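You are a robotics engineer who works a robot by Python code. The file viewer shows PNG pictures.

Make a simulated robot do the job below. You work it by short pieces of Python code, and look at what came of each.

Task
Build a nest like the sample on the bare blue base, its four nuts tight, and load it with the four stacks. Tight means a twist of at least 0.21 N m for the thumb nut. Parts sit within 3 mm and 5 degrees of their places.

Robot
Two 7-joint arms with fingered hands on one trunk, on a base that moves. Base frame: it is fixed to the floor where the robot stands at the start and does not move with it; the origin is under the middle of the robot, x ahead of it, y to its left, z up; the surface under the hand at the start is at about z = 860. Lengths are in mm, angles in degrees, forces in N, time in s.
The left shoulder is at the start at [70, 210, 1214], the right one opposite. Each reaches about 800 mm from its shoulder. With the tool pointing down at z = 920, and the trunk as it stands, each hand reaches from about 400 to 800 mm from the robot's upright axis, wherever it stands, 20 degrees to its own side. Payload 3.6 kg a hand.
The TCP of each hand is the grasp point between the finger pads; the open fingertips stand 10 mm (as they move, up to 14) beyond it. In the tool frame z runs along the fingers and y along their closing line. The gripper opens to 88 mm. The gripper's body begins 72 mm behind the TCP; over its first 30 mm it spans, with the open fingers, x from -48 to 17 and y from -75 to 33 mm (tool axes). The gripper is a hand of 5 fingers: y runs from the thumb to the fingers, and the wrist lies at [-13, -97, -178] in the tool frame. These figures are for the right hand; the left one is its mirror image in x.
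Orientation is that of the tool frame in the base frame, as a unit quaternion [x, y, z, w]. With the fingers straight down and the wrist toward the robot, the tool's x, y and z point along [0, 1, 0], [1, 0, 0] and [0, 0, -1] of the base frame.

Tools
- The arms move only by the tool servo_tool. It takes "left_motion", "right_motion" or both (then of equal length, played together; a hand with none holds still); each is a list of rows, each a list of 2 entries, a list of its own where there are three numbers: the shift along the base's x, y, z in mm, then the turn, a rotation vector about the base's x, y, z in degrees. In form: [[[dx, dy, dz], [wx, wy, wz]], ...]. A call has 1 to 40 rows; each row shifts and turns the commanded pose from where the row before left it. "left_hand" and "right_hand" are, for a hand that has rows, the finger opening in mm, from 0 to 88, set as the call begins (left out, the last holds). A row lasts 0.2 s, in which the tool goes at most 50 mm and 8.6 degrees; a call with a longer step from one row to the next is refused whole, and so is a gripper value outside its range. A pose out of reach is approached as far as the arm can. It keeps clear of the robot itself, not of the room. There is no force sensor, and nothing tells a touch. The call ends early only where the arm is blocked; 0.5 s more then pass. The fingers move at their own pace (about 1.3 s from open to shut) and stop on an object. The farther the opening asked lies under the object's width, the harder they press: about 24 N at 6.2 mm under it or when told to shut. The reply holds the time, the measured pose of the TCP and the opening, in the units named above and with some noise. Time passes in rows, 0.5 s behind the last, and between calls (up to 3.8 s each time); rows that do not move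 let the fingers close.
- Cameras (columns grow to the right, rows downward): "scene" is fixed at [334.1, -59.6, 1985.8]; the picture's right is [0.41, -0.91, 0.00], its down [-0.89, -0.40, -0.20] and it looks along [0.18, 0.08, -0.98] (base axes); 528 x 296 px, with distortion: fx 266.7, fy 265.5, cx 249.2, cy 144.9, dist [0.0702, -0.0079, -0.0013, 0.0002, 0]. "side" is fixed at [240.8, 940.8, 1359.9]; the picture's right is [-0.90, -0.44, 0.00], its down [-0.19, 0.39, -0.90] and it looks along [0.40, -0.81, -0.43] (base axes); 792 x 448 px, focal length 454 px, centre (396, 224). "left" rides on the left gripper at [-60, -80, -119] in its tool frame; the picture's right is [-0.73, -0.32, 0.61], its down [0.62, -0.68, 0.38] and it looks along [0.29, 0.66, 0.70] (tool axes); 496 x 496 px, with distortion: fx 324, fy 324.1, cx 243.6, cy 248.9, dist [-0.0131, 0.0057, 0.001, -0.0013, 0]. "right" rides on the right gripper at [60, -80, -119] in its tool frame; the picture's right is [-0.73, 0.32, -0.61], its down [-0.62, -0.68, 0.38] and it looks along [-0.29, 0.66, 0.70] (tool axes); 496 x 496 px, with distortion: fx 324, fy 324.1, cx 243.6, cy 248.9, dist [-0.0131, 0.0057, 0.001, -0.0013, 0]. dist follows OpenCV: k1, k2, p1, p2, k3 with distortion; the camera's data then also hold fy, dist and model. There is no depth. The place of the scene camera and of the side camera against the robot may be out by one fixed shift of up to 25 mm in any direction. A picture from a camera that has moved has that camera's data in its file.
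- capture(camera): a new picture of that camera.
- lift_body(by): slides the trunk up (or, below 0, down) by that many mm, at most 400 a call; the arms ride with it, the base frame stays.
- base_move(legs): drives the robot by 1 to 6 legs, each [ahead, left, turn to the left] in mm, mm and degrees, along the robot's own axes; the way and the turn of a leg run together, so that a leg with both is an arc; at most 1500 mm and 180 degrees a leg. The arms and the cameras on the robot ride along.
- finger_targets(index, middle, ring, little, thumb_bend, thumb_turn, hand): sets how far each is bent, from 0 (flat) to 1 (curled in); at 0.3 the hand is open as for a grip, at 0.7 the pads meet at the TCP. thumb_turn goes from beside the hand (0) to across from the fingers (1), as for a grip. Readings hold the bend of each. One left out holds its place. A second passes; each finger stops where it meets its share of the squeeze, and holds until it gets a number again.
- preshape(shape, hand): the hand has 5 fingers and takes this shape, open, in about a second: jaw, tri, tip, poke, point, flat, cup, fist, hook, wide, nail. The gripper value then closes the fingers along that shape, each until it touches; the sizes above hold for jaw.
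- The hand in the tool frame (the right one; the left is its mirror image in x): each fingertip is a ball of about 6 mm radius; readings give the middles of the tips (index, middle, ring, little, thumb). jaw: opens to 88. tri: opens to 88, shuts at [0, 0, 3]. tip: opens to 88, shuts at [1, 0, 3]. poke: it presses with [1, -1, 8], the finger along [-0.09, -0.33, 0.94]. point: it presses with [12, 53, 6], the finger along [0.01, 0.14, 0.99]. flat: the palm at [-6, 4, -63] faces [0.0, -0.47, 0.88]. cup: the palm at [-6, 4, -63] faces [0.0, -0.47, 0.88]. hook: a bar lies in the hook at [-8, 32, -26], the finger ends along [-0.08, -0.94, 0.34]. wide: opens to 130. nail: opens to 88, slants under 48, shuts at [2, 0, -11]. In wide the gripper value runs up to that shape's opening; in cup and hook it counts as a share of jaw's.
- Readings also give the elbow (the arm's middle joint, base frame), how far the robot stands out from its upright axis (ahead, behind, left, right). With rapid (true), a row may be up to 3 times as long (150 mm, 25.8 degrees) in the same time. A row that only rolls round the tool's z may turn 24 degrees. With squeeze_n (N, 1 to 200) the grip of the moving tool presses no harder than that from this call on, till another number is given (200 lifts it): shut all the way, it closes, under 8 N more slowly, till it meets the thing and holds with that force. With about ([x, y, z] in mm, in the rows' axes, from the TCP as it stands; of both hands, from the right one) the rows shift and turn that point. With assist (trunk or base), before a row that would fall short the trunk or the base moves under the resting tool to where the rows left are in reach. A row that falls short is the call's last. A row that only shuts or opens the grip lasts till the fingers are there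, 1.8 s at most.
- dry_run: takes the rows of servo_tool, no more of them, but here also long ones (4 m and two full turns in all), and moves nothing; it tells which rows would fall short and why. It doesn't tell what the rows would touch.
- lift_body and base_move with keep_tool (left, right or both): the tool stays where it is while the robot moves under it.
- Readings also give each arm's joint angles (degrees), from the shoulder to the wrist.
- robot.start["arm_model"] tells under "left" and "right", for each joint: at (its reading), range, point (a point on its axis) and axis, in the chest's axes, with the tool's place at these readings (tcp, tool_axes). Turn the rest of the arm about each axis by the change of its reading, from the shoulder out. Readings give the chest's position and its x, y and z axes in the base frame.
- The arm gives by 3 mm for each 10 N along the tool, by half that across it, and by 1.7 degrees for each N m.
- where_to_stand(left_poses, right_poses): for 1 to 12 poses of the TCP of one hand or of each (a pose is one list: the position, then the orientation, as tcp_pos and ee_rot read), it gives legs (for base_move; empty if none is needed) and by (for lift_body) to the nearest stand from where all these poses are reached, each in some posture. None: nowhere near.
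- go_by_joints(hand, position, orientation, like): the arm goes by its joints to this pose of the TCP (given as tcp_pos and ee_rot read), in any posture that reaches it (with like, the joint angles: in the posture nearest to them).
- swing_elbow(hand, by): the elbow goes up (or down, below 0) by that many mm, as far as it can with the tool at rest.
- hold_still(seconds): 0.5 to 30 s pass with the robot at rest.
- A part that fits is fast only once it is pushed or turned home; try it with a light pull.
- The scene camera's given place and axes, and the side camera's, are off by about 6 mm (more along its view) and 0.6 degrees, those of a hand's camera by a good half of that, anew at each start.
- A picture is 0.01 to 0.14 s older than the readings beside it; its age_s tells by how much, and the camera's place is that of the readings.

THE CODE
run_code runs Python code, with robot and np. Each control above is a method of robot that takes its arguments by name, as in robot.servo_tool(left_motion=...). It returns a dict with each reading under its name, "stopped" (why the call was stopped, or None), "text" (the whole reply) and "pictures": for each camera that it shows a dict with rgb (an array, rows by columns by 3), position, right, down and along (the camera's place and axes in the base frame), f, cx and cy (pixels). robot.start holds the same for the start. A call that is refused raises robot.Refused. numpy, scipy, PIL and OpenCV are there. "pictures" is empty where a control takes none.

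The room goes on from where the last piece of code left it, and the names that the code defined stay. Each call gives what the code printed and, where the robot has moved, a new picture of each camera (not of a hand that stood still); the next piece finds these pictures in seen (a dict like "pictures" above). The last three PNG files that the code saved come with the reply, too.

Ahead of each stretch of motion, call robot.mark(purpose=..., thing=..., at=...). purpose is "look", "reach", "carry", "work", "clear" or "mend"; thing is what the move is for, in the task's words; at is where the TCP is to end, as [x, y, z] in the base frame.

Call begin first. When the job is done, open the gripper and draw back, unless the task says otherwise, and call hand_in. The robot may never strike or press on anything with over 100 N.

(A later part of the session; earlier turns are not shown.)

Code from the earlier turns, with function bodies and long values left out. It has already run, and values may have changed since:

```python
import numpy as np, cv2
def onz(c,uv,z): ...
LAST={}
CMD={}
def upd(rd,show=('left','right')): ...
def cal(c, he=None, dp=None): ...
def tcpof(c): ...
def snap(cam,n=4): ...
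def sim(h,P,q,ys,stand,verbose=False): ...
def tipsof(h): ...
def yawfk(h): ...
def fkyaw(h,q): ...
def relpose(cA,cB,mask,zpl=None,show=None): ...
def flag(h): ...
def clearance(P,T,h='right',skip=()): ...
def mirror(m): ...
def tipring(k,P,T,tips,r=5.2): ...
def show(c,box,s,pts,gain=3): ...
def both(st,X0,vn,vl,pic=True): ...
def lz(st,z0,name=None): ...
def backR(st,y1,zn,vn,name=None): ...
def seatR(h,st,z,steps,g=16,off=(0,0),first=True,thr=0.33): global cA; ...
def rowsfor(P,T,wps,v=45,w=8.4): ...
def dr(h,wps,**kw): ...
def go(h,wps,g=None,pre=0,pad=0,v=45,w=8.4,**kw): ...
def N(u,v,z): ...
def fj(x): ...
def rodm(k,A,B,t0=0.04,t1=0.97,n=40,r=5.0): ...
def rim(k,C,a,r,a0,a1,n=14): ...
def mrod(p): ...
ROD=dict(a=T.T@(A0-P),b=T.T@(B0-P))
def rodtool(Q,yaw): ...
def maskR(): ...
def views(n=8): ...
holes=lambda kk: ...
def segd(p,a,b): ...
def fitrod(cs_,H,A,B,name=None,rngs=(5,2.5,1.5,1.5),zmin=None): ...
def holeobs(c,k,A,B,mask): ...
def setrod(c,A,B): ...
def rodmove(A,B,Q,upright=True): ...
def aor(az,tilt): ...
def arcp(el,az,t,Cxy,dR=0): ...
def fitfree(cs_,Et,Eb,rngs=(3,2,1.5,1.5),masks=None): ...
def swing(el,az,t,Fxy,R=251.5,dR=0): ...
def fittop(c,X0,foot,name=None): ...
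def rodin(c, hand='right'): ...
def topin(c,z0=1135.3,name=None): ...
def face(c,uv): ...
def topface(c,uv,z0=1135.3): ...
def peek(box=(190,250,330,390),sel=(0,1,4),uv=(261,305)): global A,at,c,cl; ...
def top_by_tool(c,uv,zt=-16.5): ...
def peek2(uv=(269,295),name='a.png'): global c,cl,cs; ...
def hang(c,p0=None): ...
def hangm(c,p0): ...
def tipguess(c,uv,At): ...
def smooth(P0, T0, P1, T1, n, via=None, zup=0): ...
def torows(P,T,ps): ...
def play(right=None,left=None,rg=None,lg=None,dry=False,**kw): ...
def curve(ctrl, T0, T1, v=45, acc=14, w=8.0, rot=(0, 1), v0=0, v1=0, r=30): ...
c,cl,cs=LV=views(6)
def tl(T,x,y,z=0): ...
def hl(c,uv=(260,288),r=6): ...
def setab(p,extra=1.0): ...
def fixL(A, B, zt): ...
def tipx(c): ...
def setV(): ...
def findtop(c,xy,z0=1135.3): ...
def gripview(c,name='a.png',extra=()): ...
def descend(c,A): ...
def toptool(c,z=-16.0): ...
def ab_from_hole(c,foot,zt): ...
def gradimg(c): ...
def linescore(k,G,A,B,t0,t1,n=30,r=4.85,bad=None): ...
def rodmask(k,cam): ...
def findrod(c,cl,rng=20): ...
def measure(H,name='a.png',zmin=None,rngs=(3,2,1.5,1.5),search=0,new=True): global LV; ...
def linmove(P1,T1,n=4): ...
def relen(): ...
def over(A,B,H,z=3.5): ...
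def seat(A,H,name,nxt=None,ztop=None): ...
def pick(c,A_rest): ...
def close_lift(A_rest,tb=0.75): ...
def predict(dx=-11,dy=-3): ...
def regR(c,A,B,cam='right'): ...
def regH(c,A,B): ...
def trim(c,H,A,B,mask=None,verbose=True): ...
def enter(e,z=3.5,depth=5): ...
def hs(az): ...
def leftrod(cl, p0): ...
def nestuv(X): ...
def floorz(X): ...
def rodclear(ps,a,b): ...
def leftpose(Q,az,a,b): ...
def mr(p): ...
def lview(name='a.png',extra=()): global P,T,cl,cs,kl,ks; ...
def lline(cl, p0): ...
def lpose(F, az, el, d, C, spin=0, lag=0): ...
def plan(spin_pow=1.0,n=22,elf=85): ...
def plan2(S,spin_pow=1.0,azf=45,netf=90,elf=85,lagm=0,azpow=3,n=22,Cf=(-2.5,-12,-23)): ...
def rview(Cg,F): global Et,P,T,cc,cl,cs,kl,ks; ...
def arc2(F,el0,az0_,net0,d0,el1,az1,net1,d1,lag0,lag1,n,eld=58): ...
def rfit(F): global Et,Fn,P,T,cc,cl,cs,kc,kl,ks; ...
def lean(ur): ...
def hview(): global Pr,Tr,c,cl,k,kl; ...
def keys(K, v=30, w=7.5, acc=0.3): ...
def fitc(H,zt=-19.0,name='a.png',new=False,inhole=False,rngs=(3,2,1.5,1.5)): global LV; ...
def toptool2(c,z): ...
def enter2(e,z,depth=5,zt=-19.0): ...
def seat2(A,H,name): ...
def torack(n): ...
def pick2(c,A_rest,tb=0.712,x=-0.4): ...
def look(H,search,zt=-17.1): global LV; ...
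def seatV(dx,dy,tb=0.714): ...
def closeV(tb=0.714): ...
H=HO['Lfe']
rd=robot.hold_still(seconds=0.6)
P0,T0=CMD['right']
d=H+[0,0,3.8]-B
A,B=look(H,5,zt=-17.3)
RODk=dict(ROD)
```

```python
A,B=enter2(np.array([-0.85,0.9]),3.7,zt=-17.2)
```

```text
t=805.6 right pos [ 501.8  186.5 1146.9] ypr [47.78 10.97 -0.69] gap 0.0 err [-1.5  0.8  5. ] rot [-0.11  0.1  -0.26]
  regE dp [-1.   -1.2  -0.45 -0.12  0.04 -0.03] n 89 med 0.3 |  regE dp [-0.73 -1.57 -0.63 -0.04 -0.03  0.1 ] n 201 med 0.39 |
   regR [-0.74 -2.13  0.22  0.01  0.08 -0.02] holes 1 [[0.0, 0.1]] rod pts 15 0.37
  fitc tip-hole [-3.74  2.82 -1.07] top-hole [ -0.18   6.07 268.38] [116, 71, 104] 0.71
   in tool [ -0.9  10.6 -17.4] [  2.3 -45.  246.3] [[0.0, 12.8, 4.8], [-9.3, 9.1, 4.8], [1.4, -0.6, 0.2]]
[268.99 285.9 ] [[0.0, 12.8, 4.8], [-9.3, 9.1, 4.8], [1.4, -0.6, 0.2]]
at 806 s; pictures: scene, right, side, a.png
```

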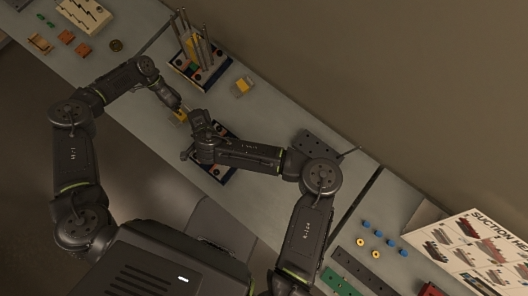

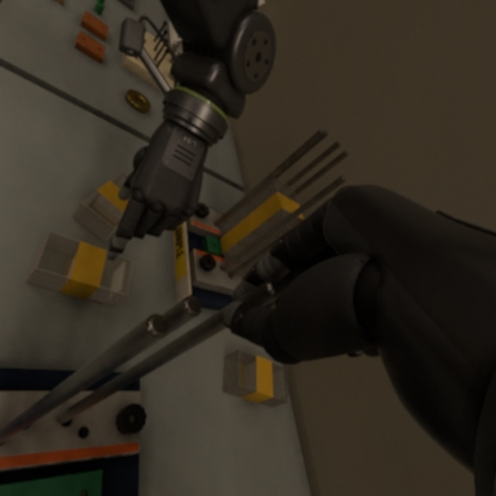

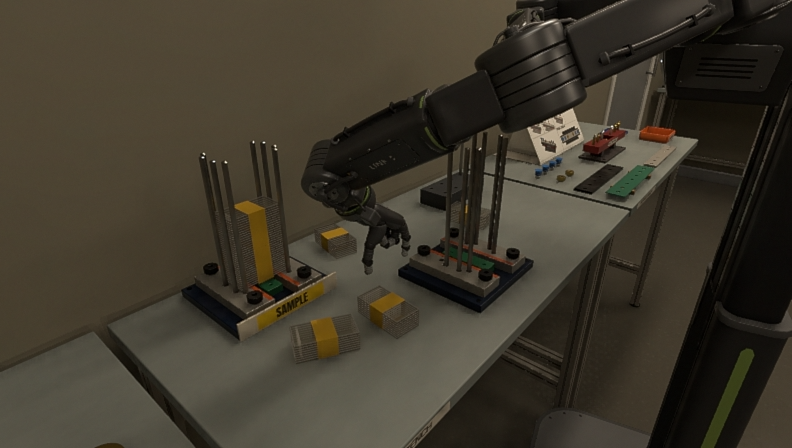

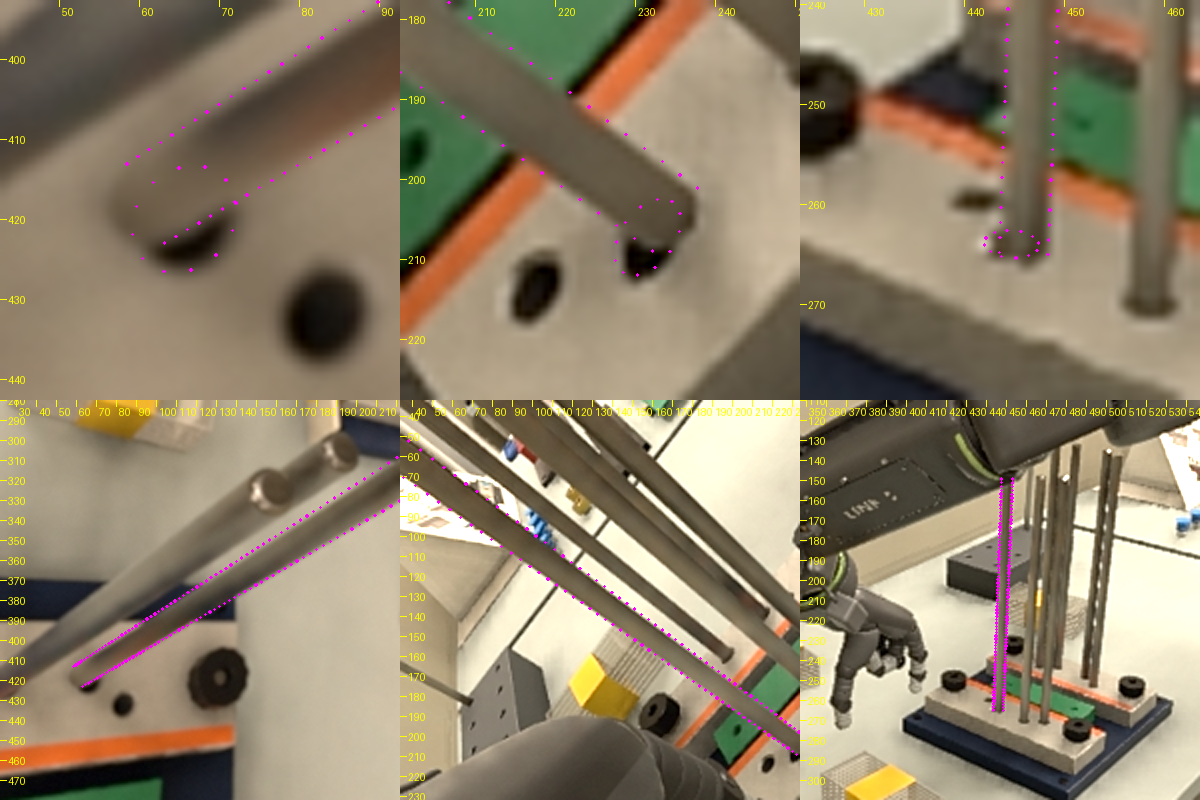

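```python
robot.mark(purpose='mend',thing='rod',at=(CMD['right'][0]+[3.7,-2.8,-18]).round(0).tolist())
P0,T0=CMD['right']; d=np.array([3.4,-2.6,0])
play([(P0+[0,0,2.5],T0),(P0+[0,0,4.8]+d*0.15,T0),(P0+[0,0,5.6]+d*0.5,T0),(P0+[0,0,5.6]+d*0.85,T0),(P0+[0,0,5.6]+d,T0)])
A,B=look(H,6,zt=-18.2); gripview(LV[0],'b.png')
```

```text
t=807.0 right pos [ 505.8  185.2 1147.8] ypr [47.68 10.71 -0.65] gap 0.0 err [-0.9  2.1  0.3] rot [-0.28  0.3  -0.37]
  regE dp [-0.09 -0.4  -0.57 -0.05 -0.01 -0.01] n 90 med 0.2 |  regE dp [-1.16 -2.38 -1.39 -0.11 -0.07  0.07] n 205 med 0.31 |
   search [ -1.75   9.41 -18.2 ] [ 10.3 -37.  247. ] 0.436
   regR [-0.11 -1.3   0.36  0.01  0.04 -0.01] holes 1 [[0.0, -0.0]] rod pts 32 0.41
  fitc tip-hole [-0.95 13.    2.61] top-hole [  3.66   2.49 271.87] [93, 73, 102] 0.57
   in tool [ -2.2   9.5 -18.2] [ 11.2 -35.5 247.2] [[0.0, 12.8, 4.8], [-8.9, 7.9, 2.8], [1.4, -0.6, 0.2]]
[268.26 287.73]
at 807 s; pictures: scene, right, side, a.png, b.png
```

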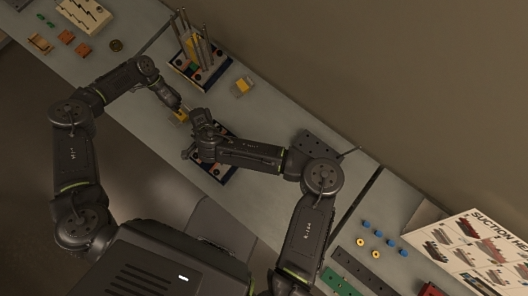

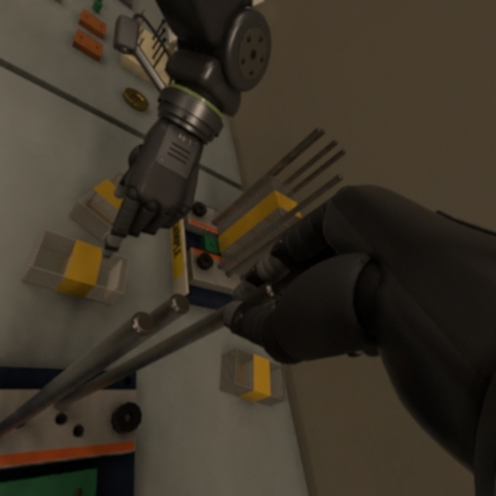

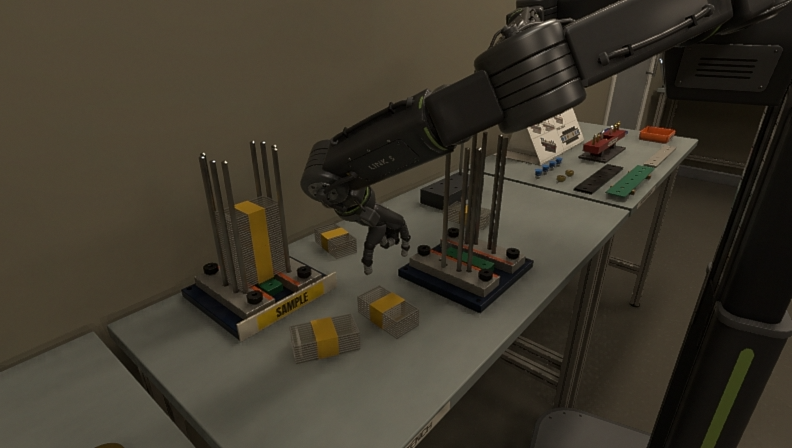

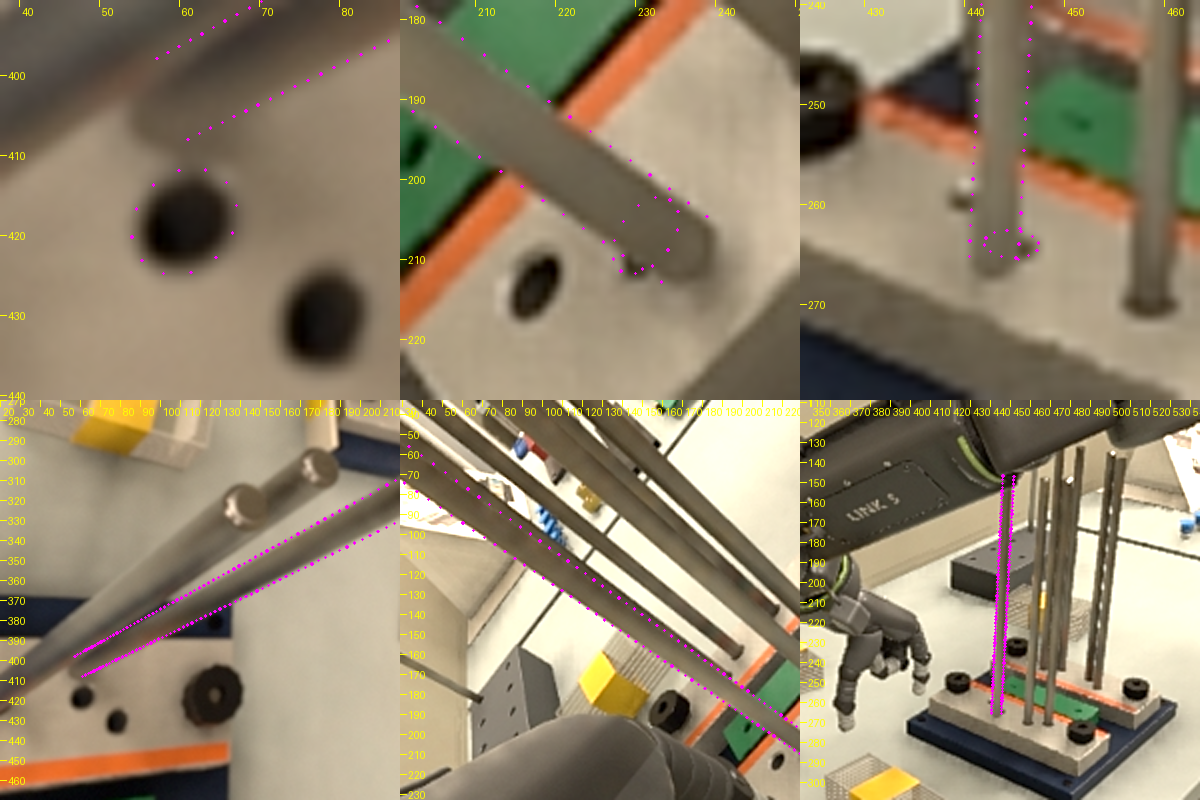

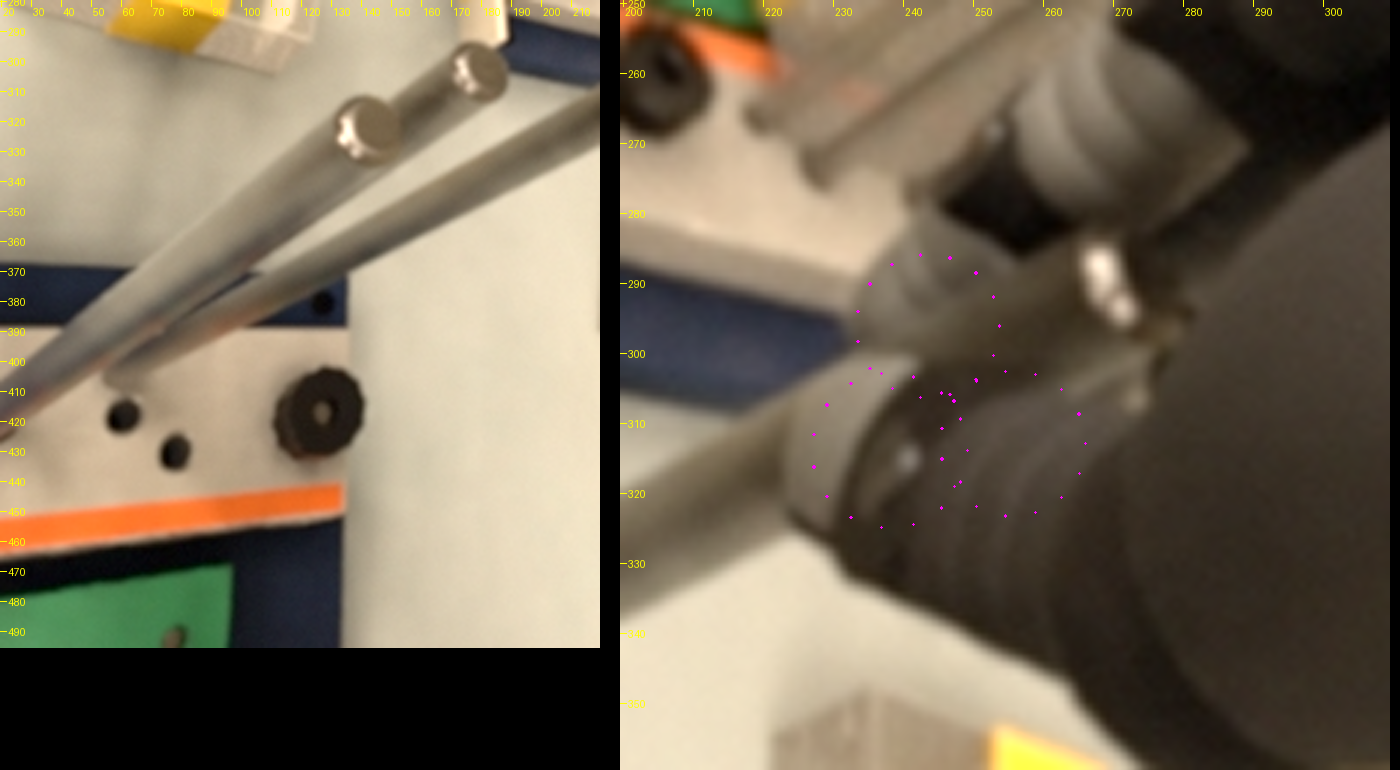

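```python
P0,T0=CMD['right']; d=H+[0,0,2.8]-B; print(d)
play([(P0+d*f+[0,0,0.8*np.sin(np.pi*f)],T0) for f in (0.08,0.25,0.48,0.72,0.9,1.0)]); A,B=look(H,6,zt=-18.2)
RODk=dict(ROD); A2,B2=measure(H,name='b.png',new=False,rngs=(2.5,2,1.5,1.5)); ROD.update(RODk)
```

```text
[  0.95 -13.     0.19]
t=808.5 right pos [ 507.4  171.9 1149.2] ypr [47.68 10.71 -0.65] gap 0.0 err [-0.3  1.8  1.5] rot [-0.28  0.3  -0.37]
  regE dp [-1.86  0.08  0.49 -0.03  0.09 -0.01] n 88 med 0.21 |  regE dp [-1.06 -2.04 -1.43 -0.12 -0.03  0.1 ] n 207 med 0.3 |
   search [ -1.55   9.55 -18.2 ] [  9.2 -39.5 246.6] 0.484
   regR [-1.58 -0.56  0.52  0.    0.03 -0.02] holes 1 [[0.0, 0.0]] rod pts 53 0.52
  fitc tip-hole [-1.26 -4.16  2.04] top-hole [  4.67  -9.01 271.43] [116, 70, 102] 0.64
   in tool [ -1.6  10.4 -18. ] [  9.7 -39.9 246.5] [[0.0, 12.8, 4.8], [-8.9, 7.9, 2.8], [1.4, -0.6, 0.2]]
[268.   287.23]
   regR [-1.51 -0.62  0.48  0.01  0.04 -0.02] holes 1 [[0.0, 0.0]] rod pts 52 0.56
   no holes left
   no holes side
  ROD tip-hole [-1.33 -4.25  1.69] top-hole [  4.79  -8.76 271.15] tilt [ 1.3  -0.96] L 269.6 [('right', 124, 0.28), ('left', 84, 0.2), ('side', 120, 0.25)]
   in tool [ -1.4  10.6 -17.7] [  9.7 -40.1 246.8] [[0.0, 12.8, 4.8], [-8.9, 7.9, 2.8], [1.4, -0.6, 0.2]]
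at 808 s; pictures: scene, right, side, a.png, b.png
```

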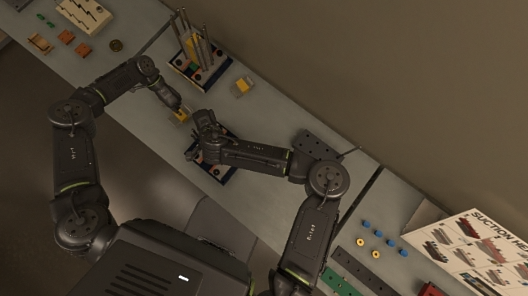

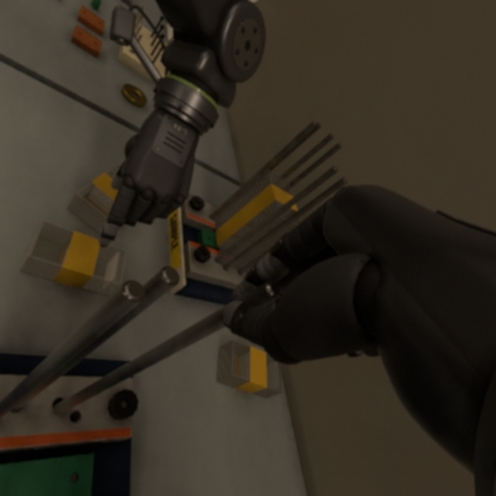

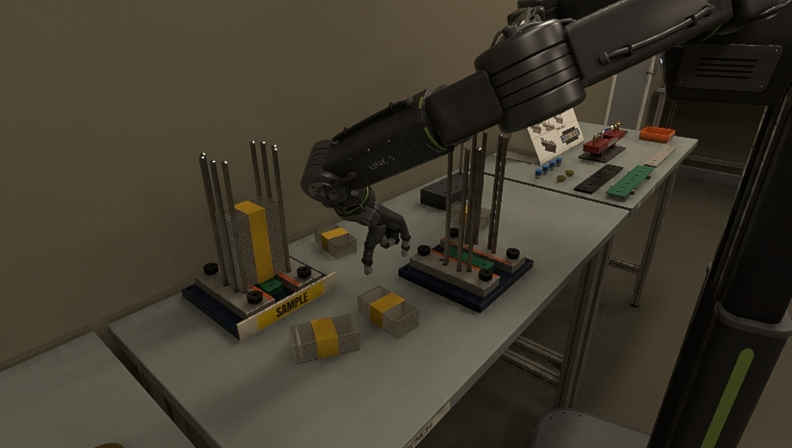

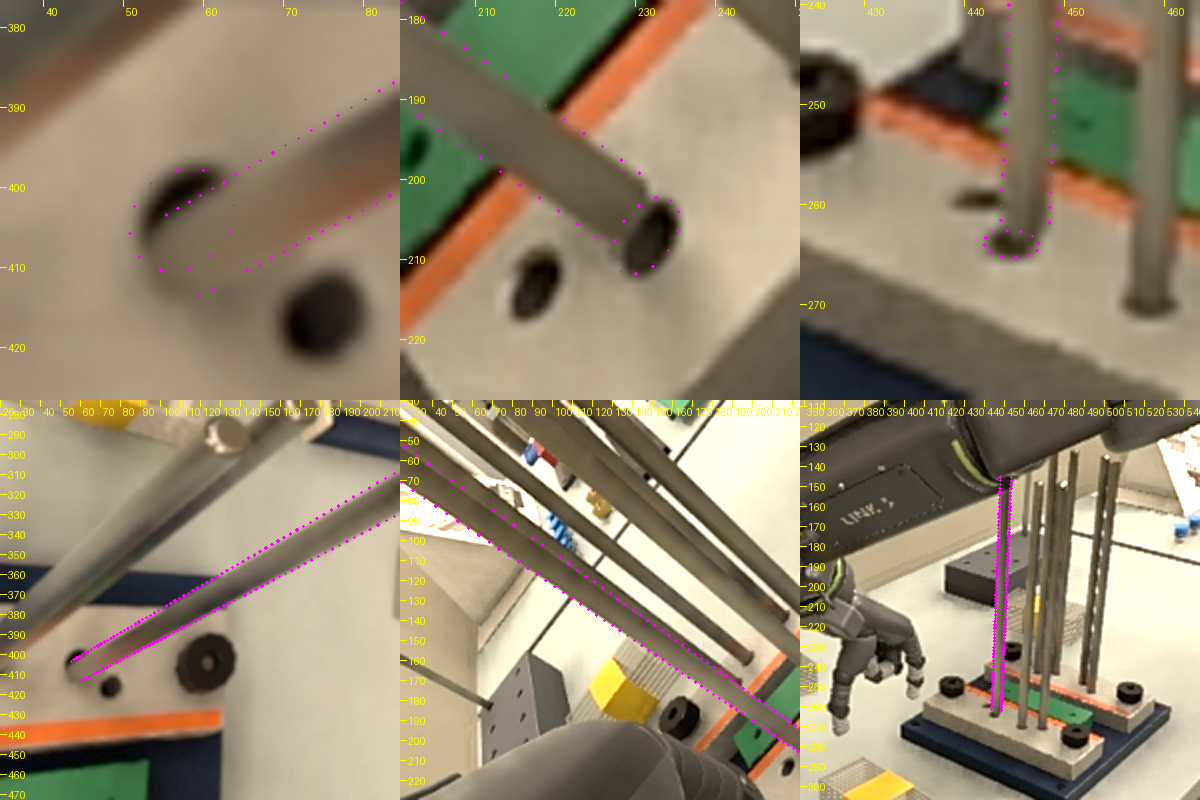

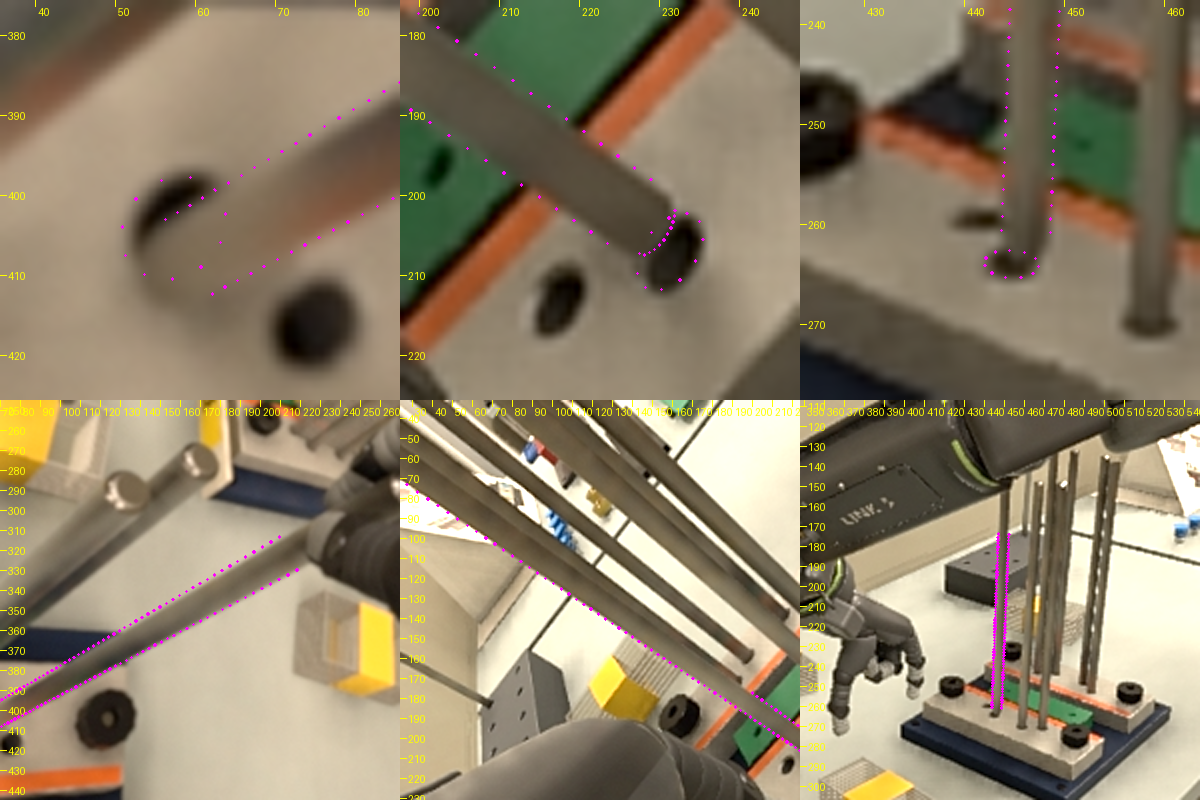

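```python
for i in range(2):
    rd=robot.hold_still(seconds=0.55); upd(rd,[]); A,B=look(H,6,zt=-18.2); print(rd['time'])
```

```text
regE dp [-1.58 -0.1   0.2  -0.02  0.1  -0.05] n 87 med 0.29 |  regE dp [-1.08 -2.07 -1.28 -0.09 -0.06  0.1 ] n 208 med 0.3 |
   search [ -1.61   9.55 -18.2 ] [ 10.2 -38.9 246.7] 0.483
   regR [-1.64 -0.69  0.44  0.01  0.04 -0.02] holes 1 [[0.0, -0.0]] rod pts 54 0.49
  fitc tip-hole [-1.22 -2.56  2.06] top-hole [  4.55  -9.16 271.42] [116, 71, 102] 0.75
   in tool [ -1.7  10.2 -18.1] [ 10.5 -38.6 246.7] [[0.0, 12.8, 4.8], [-8.9, 7.9, 2.8], [1.4, -0.6, 0.2]]
[268.11 287.31]
809.1
  regE dp [-1.73 -0.03  0.32 -0.03  0.1  -0.04] n 86 med 0.22 |  regE dp [-1.18 -2.31 -1.36 -0.1  -0.06  0.09] n 204 med 0.3 |
   search [ -1.6    9.53 -18.2 ] [  9.5 -39.1 246.6] 0.484
   regR [-1.7  -0.69  0.82  0.02  0.05 -0.03] holes 1 [[0.1, 0.0]] rod pts 54 0.49
  fitc tip-hole [-1.18 -3.26  2.41] top-hole [  4.41  -8.92 271.79] [114, 69, 102] 0.64
   in tool [ -1.5  10.4 -18. ] [  9.9 -39.  246.7] [[0.0, 12.8, 4.8], [-8.9, 7.9, 2.8], [1.4, -0.6, 0.2]]
[268.08 287.32]
809.7
at 810 s; pictures: scene, side, a.png
```

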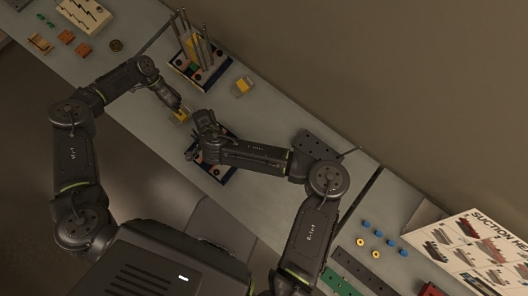

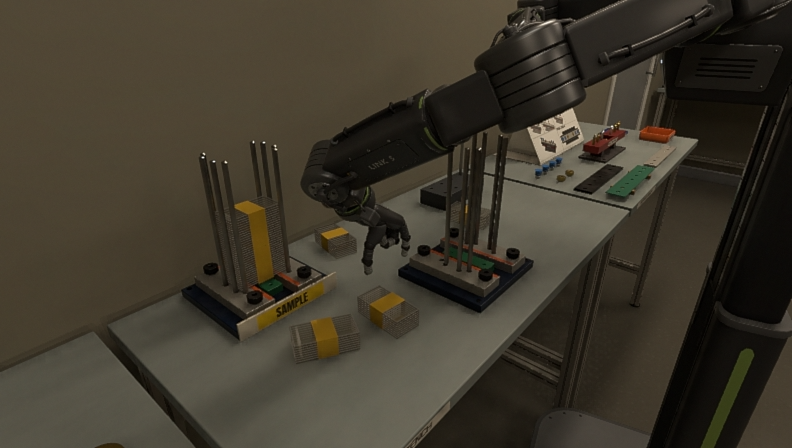

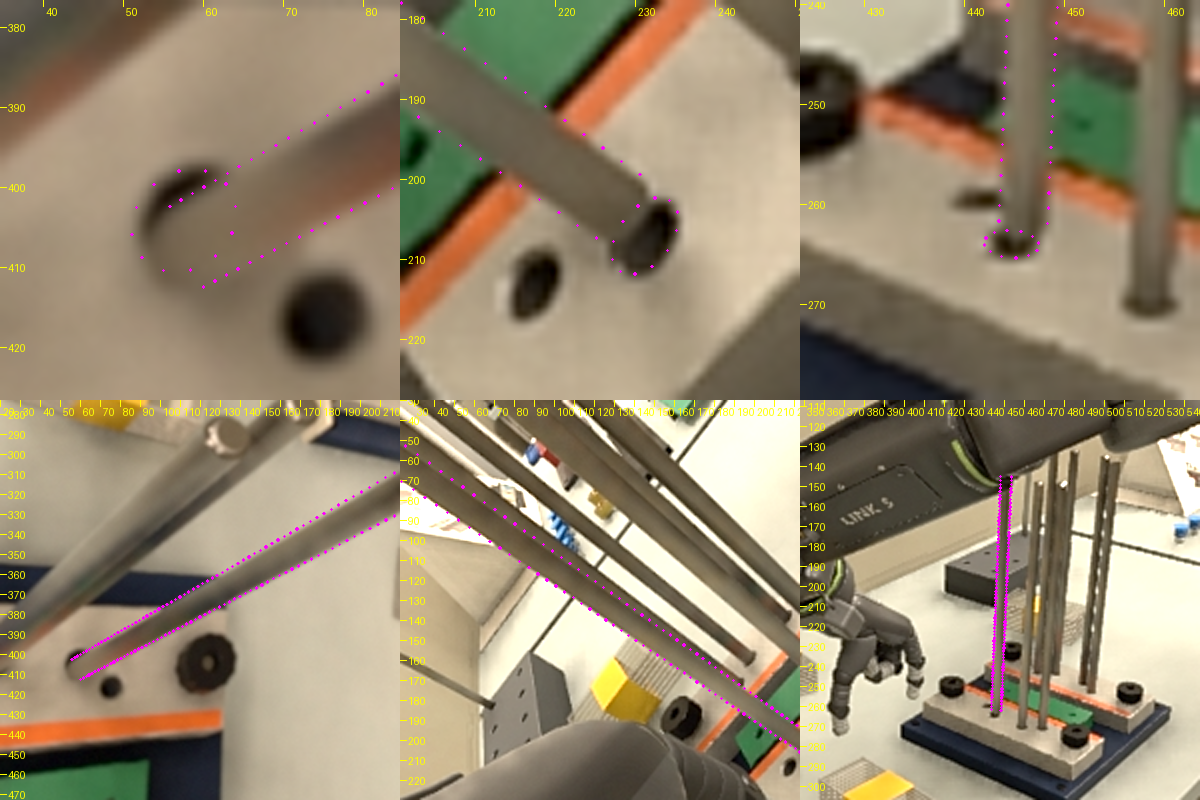

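```python
def centre_enter(e,z,zt,tol=1.0):
    P0,T0=CMD['right']; d=np.r_[-np.array(e),-(z-2.0)]
    play([(P0+d*f,T0) for f in (0.25,0.5,0.75,1.0,1.0,1.0)]); A,B=look(H,4,zt=zt)
    if np.linalg.norm((B-H)[:2])>tol: print('not centred'); return A,B,False
    P0,T0=CMD['right']; z=(B-H)[2]
    play([(P0+[0,0,-z*0.6],T0),(P0+[0,0,-z-0.5],T0),(P0+[0,0,-z-2],T0),(P0+[0,0,-z-4],T0)]); A,B=fitc(H,zt,new=True); print(hl(LV[0],(266,285)),tipsof('right')); return A,B,True
A,B,ok=centre_enter((-1.2,-3.1),2.2,-18.2)
```

```text
t=810.9 right pos [ 509.9  175.2 1149.8] ypr [47.68 10.71 -0.65] gap 0.0 err [1.  2.  2.3] rot [-0.28  0.3  -0.37]
  regE dp [-0.71 -1.05  0.5  -0.12  0.02 -0.08] n 89 med 0.22 |  regE dp [-1.33 -2.47 -1.79 -0.14 -0.04  0.11] n 206 med 0.31 |
   search [ -1.62   9.5  -18.2 ] [ 10.4 -37.5 246.9] 0.488
   regR [-0.47 -1.88  0.72 -0.05 -0.   -0.02] holes 1 [[0.0, 0.0]] rod pts 50 0.5
  fitc tip-hole [0.51 1.59 1.78] top-hole [  6.22  -5.58 271.12] [117, 72, 102] 0.86
   in tool [ -1.8  10.1 -18.1] [ 10.6 -38.1 246.8] [[0.0, 12.8, 4.8], [-8.9, 7.9, 2.8], [1.4, -0.6, 0.2]]
[268.11 287.42]
not centred
at 811 s; pictures: scene, right, side, a.png
```

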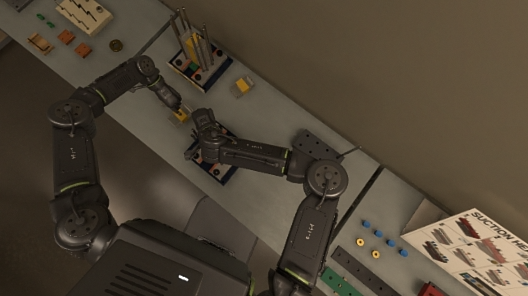

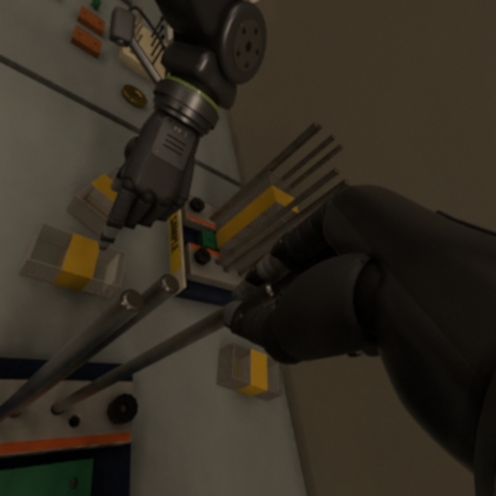

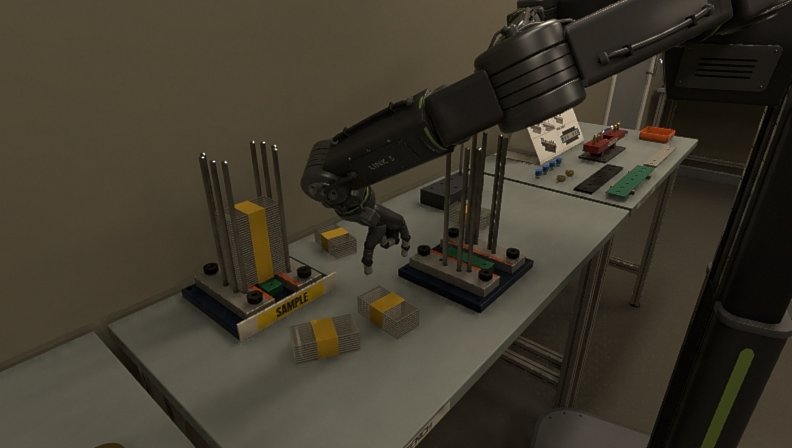

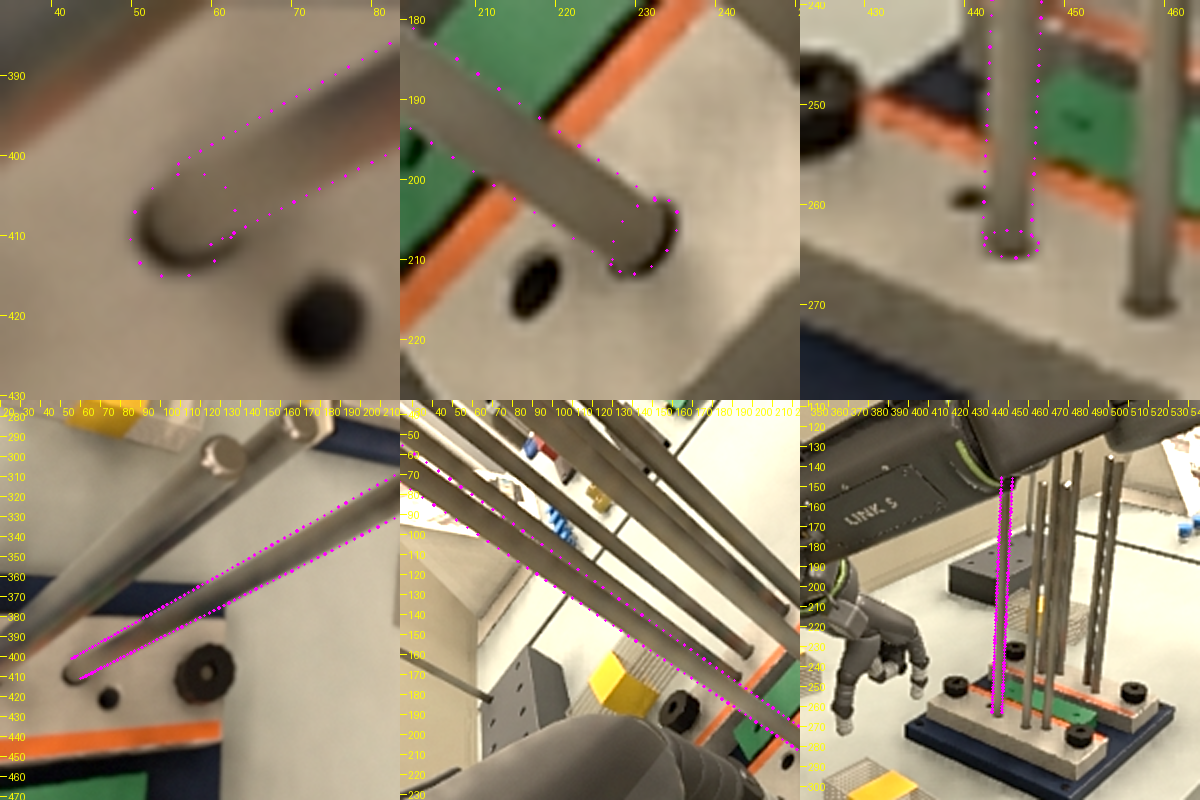

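```python
P0,T0=CMD['right']; d=np.array([-0.5,-0.9,0])
play([(P0+d*0.5+[0,0,-0.4],T0),(P0+d+[0,0,-0.9],T0),(P0+d+[0,0,-1.8],T0),(P0+d+[0,0,-3.0],T0),(P0+d+[0,0,-4.3],T0)]); A,B=fitc(H,-18.2,new=True); print(hl(LV[0],(266,285)),tipsof('right'))
```

```text
t=812.5 right pos [ 507.7  173.9 1145.8] ypr [47.68 10.71 -0.65] gap 0.7 err [-0.7  1.6  2.6] rot [-0.28  0.3  -0.37]
  regE dp [-1.26 -0.97 -0.48 -0.09  0.08 -0.06] n 89 med 0.2 |  regE dp [-1.2  -2.87 -1.89 -0.1  -0.02  0.07] n 211 med 0.3 |
   regR [-1.37 -1.77  0.38 -0.05  0.03 -0.02] holes 1 [[0.0, 0.0]] rod pts 55 0.5
  fitc tip-hole [ 2.09  0.63 -2.57] top-hole [ -3.56  -8.58 266.72] [121, 66, 96] 1.09
   in tool [  3.2   2.8 -18.3] [  8.4 -36.6 248.3] [[-0.4, 11.4, 3.7], [-8.9, 7.9, 2.8], [-1.1, -3.7, 0.7]]
[256.67 294.19] [[-0.4, 11.4, 3.7], [-8.9, 7.9, 2.8], [-1.1, -3.7, 0.7]]
at 812 s; pictures: scene, right, side, a.png
```

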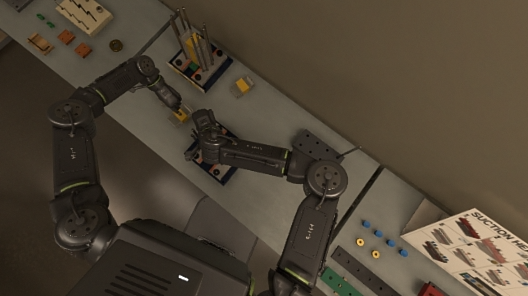

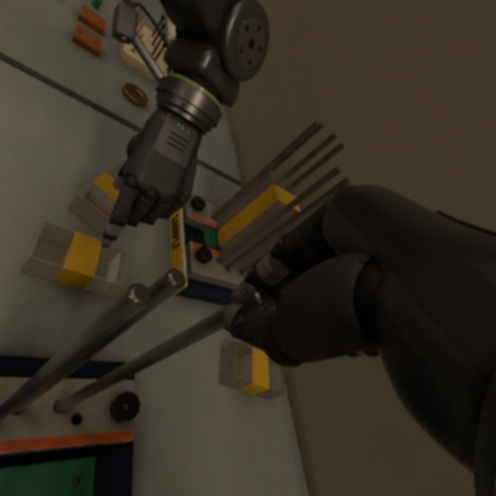

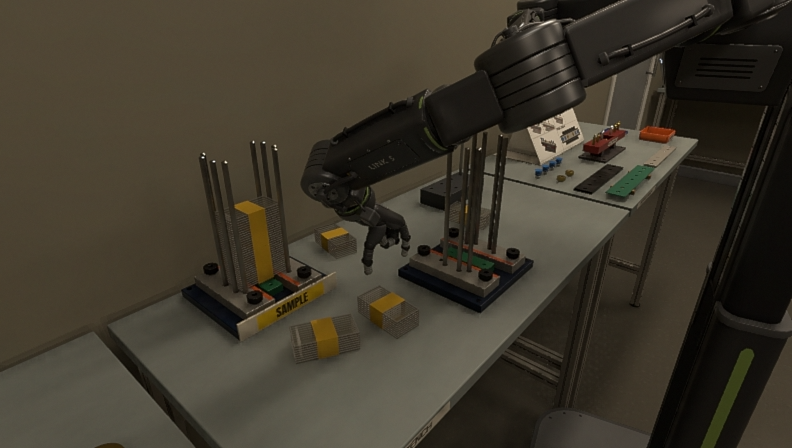

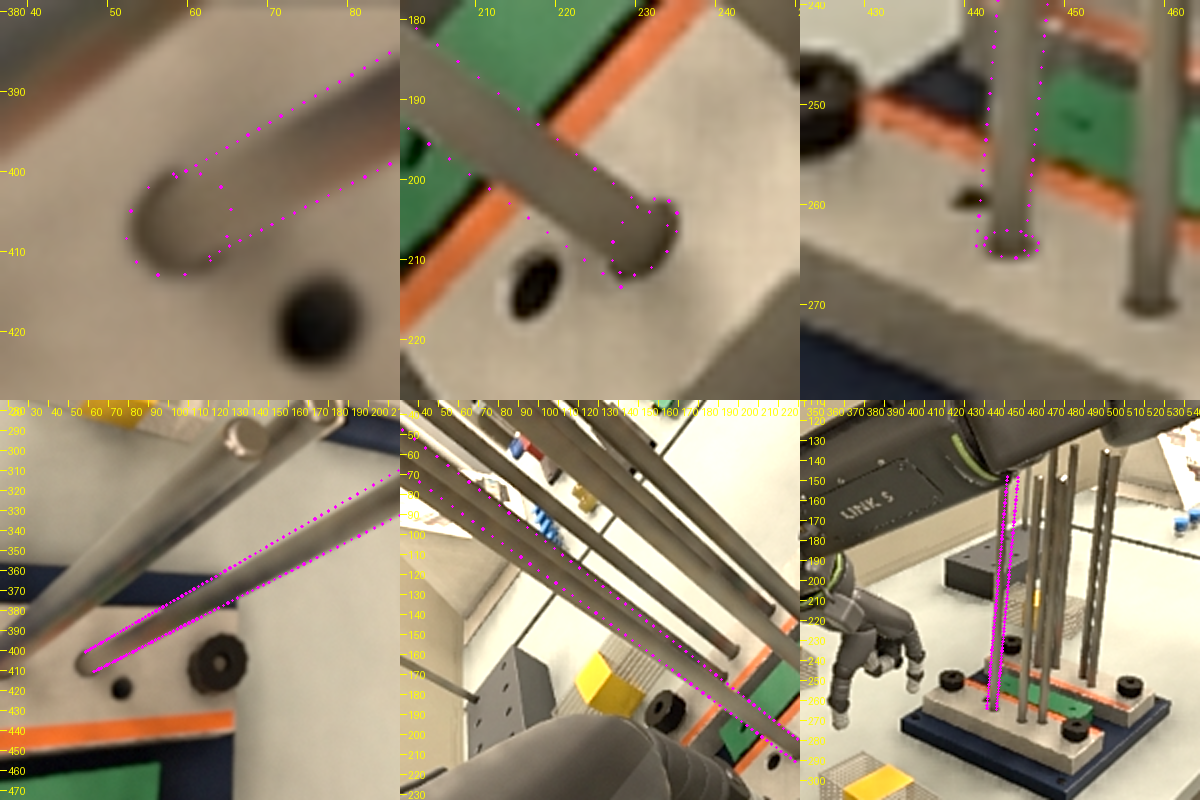

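```python
c=LV[0]; P,T=tcpof(c); gripview(c,'b.png')
for z in (-18,-14,-11,-8):
    k=cal(c); u=hl(c,(257,294),6)+[6.5,2.3]; d=onz(k,u,P[2]+10)-k['position']; o=T.T@(k['position']-P); d=T.T@d; a=o+d*(z-o[2])/d[2]; print(a.round(1),(P+T@a-H).round(1))
```

```text
[  2.6   2.3 -18. ] [ -3.5  -9.2 266.4]
[  0.3   5.5 -14. ] [  0.9  -8.  263.1]
[ -1.5   7.9 -11. ] [  4.2  -7.1 260.6]
[-3.3 10.3 -8. ] [  7.5  -6.1 258.1]
at 812 s; pictures: b.png
```

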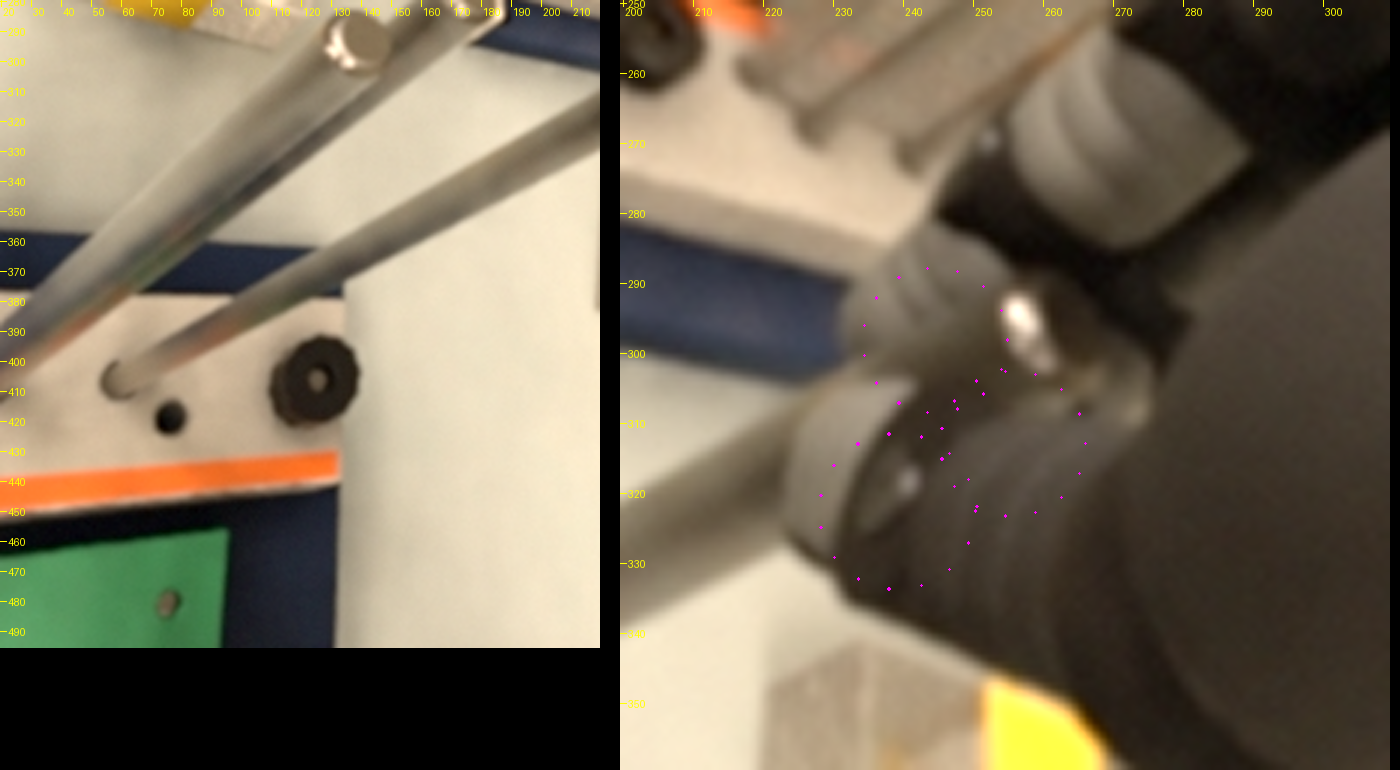

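```python
robot.mark(purpose='carry',thing='rod',at=(CMD['right'][0]+[-4,7,-11]).round(0).tolist())
c=seat2(H+np.array([4.2,-7.1,260.6]),H,'Lfe')
```

```text
seat dz -10.9 [-4.2  7.1  0. ]
t=813.7 right pos [ 502.   179.5 1134.2] ypr [47.67 10.86 -0.72] gap 2.5 err [-2.2  0.1  1.9] rot [-0.21  0.15 -0.37]
[256.7 292. ]
t=815.8 right pos [ 505.2  181.5 1172.1] ypr [47.67 10.86 -0.72] gap 14.4 err [-0.7  0.9  1.8] rot [-0.21  0.15 -0.37]
  regE dp [-2.03 -0.42  0.22 -0.05  0.13 -0.08] n 84 med 0.21
at 816 s; pictures: scene, right, side, b.png
```

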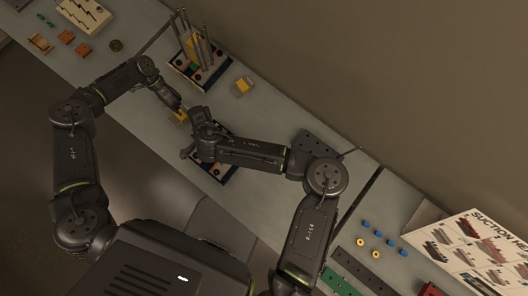

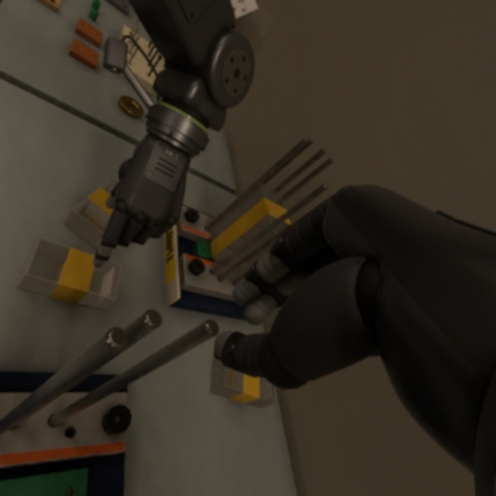

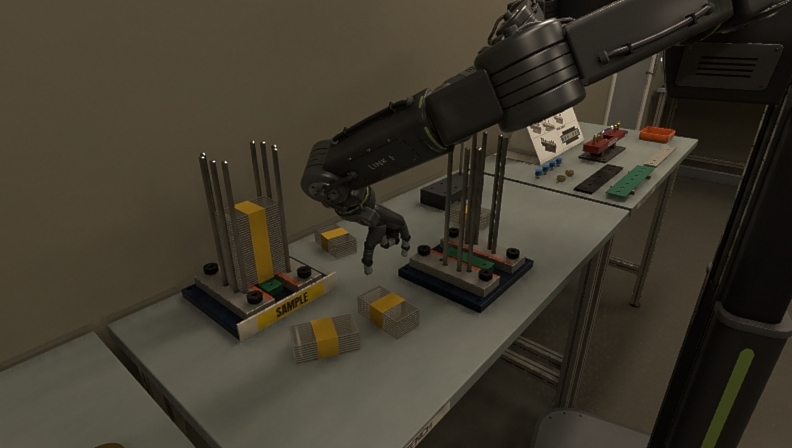

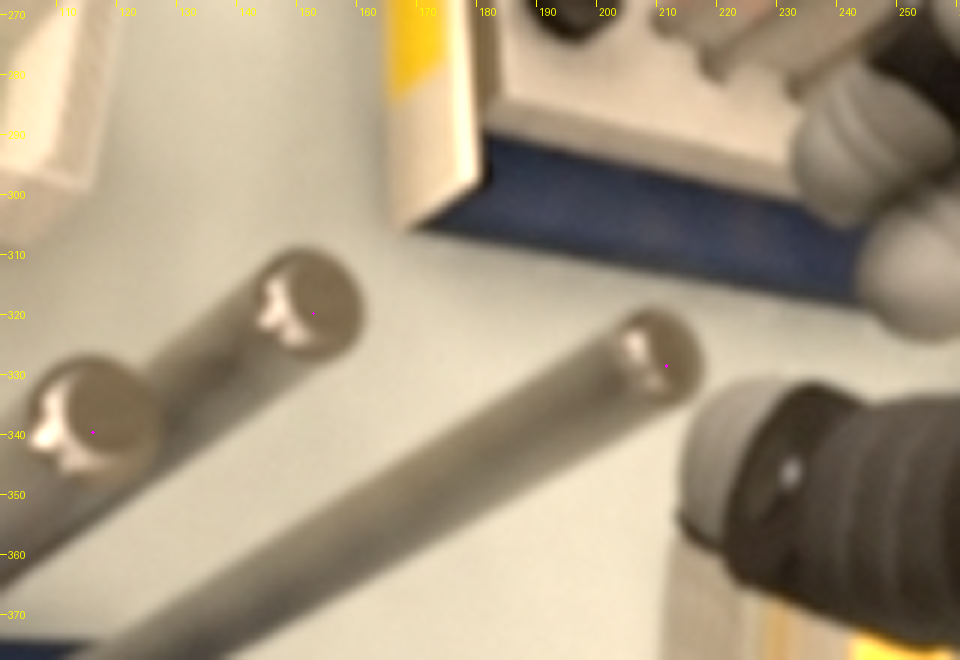

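```python
c,A_rest=torack('F3')
P,T=tcpof(c); P0,T0=CMD['right']
d=(A_rest-T@np.array([-1.0,1.0,-18.2]))-P; dxy=d*[1,1,0]; dz=d*[0,0,1]
play([(P0+dxy*0.7+dz*0.15,T0),(P0+dxy+dz*0.42,T0),(P0+dxy+dz*0.72,T0),(P0+dxy+dz*0.93,T0),(P0+dxy+dz,T0)])
c=snap('right',4); P,T=tcpof(c); rest=T.T@(A_rest-P); at=toptool(c,rest[2]); print('  now',hl(c,(260,299)),at,rest.round(1),tipsof('right'),LAST['rd']['right_bend'])
assert abs(at[0]+1)<3 and -2<at[1]<5
c=seatV(at[0]+0.9,-(5.6-at[1]))
```

```text
t=820.1 right pos [ 653.1 -332.6 1154.1] ypr [45.16  9.93  0.  ] gap 6.5 err [-1.3  1.3  1.1] rot [-0.05  0.05  0.16]
  V [0.64, 0.73, 0.95, 0.96, 0.6, 1.0] [[0.2, 11.8, 3.6], [-9.2, 2.9, -1.4], [-0.9, -21.1, 2.8]]
  face [215.11 326.85] top [ 653.21 -331.62 1135.3 ] in tool [ 1.06 -2.82 18.94] hand-cmd [-0.75  1.24  1.44]
t=824.4 right pos [ 653.4 -327.  1117.1] ypr [45.16  9.93  0.  ] gap 16.1 err [-1.4  3.6  1.3] rot [-0.05  0.05  0.16]
  now [260.54 304.85] [ -0.5   -1.33 -18.74] [ -2.    0.1 -18.7] [[0.2, 10.1, 4.5], [-8.8, 8.5, 2.0], [-0.9, -21.1, 2.8]] [0.65, 0.68, 0.95, 0.96, 0.6, 1.0]
t=825.4 right pos [ 648.8 -332.1 1116.4] ypr [45.15  9.87 -0.15] gap 16.1 err [-0.8  3.2  0.6] rot [-0.2  -0.01  0.15]
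  seated [264.67 297.19] [ -1.34   3.53 -18.57] [ -3.4   6.6 -18.6] [[0.2, 10.1, 4.5], [-8.8, 8.5, 2.0], [-0.9, -21.1, 2.8]] [0.65, 0.68, 0.95, 0.96, 0.6, 1.0]
   [[0.3, 14.4, 3.9], [-9.5, 10.6, 3.1], [0.9, -2.5, 2.6]] [0.61, 0.65, 0.95, 0.96, 0.72, 1.0]
  gripped [268.06 288.75] [ -1.38   8.26 -18.91] [ -3.2    6.38 -18.91]
t=827.8 right pos [ 647.9 -335.  1148.6] ypr [45.05  9.92  0.01] gap 2.1 err [-1.7  2.9  0.8] rot [-0.05  0.06  0.05]
  lifted [267.24 288.68] [ -0.95   7.97 -18.91] [[0.1, 13.0, 4.2], [-9.0, 9.9, 4.3], [0.9, -2.5, 2.6]] [0.61, 0.65, 0.95, 0.96, 0.71, 1.0]
{'a': array([ -0.95,   7.97, -18.91]), 'b': array([ -0.04, -37.09, 246.8 ])}
at 828 s; pictures: scene, right, side, c.png, b.png, a.png
```

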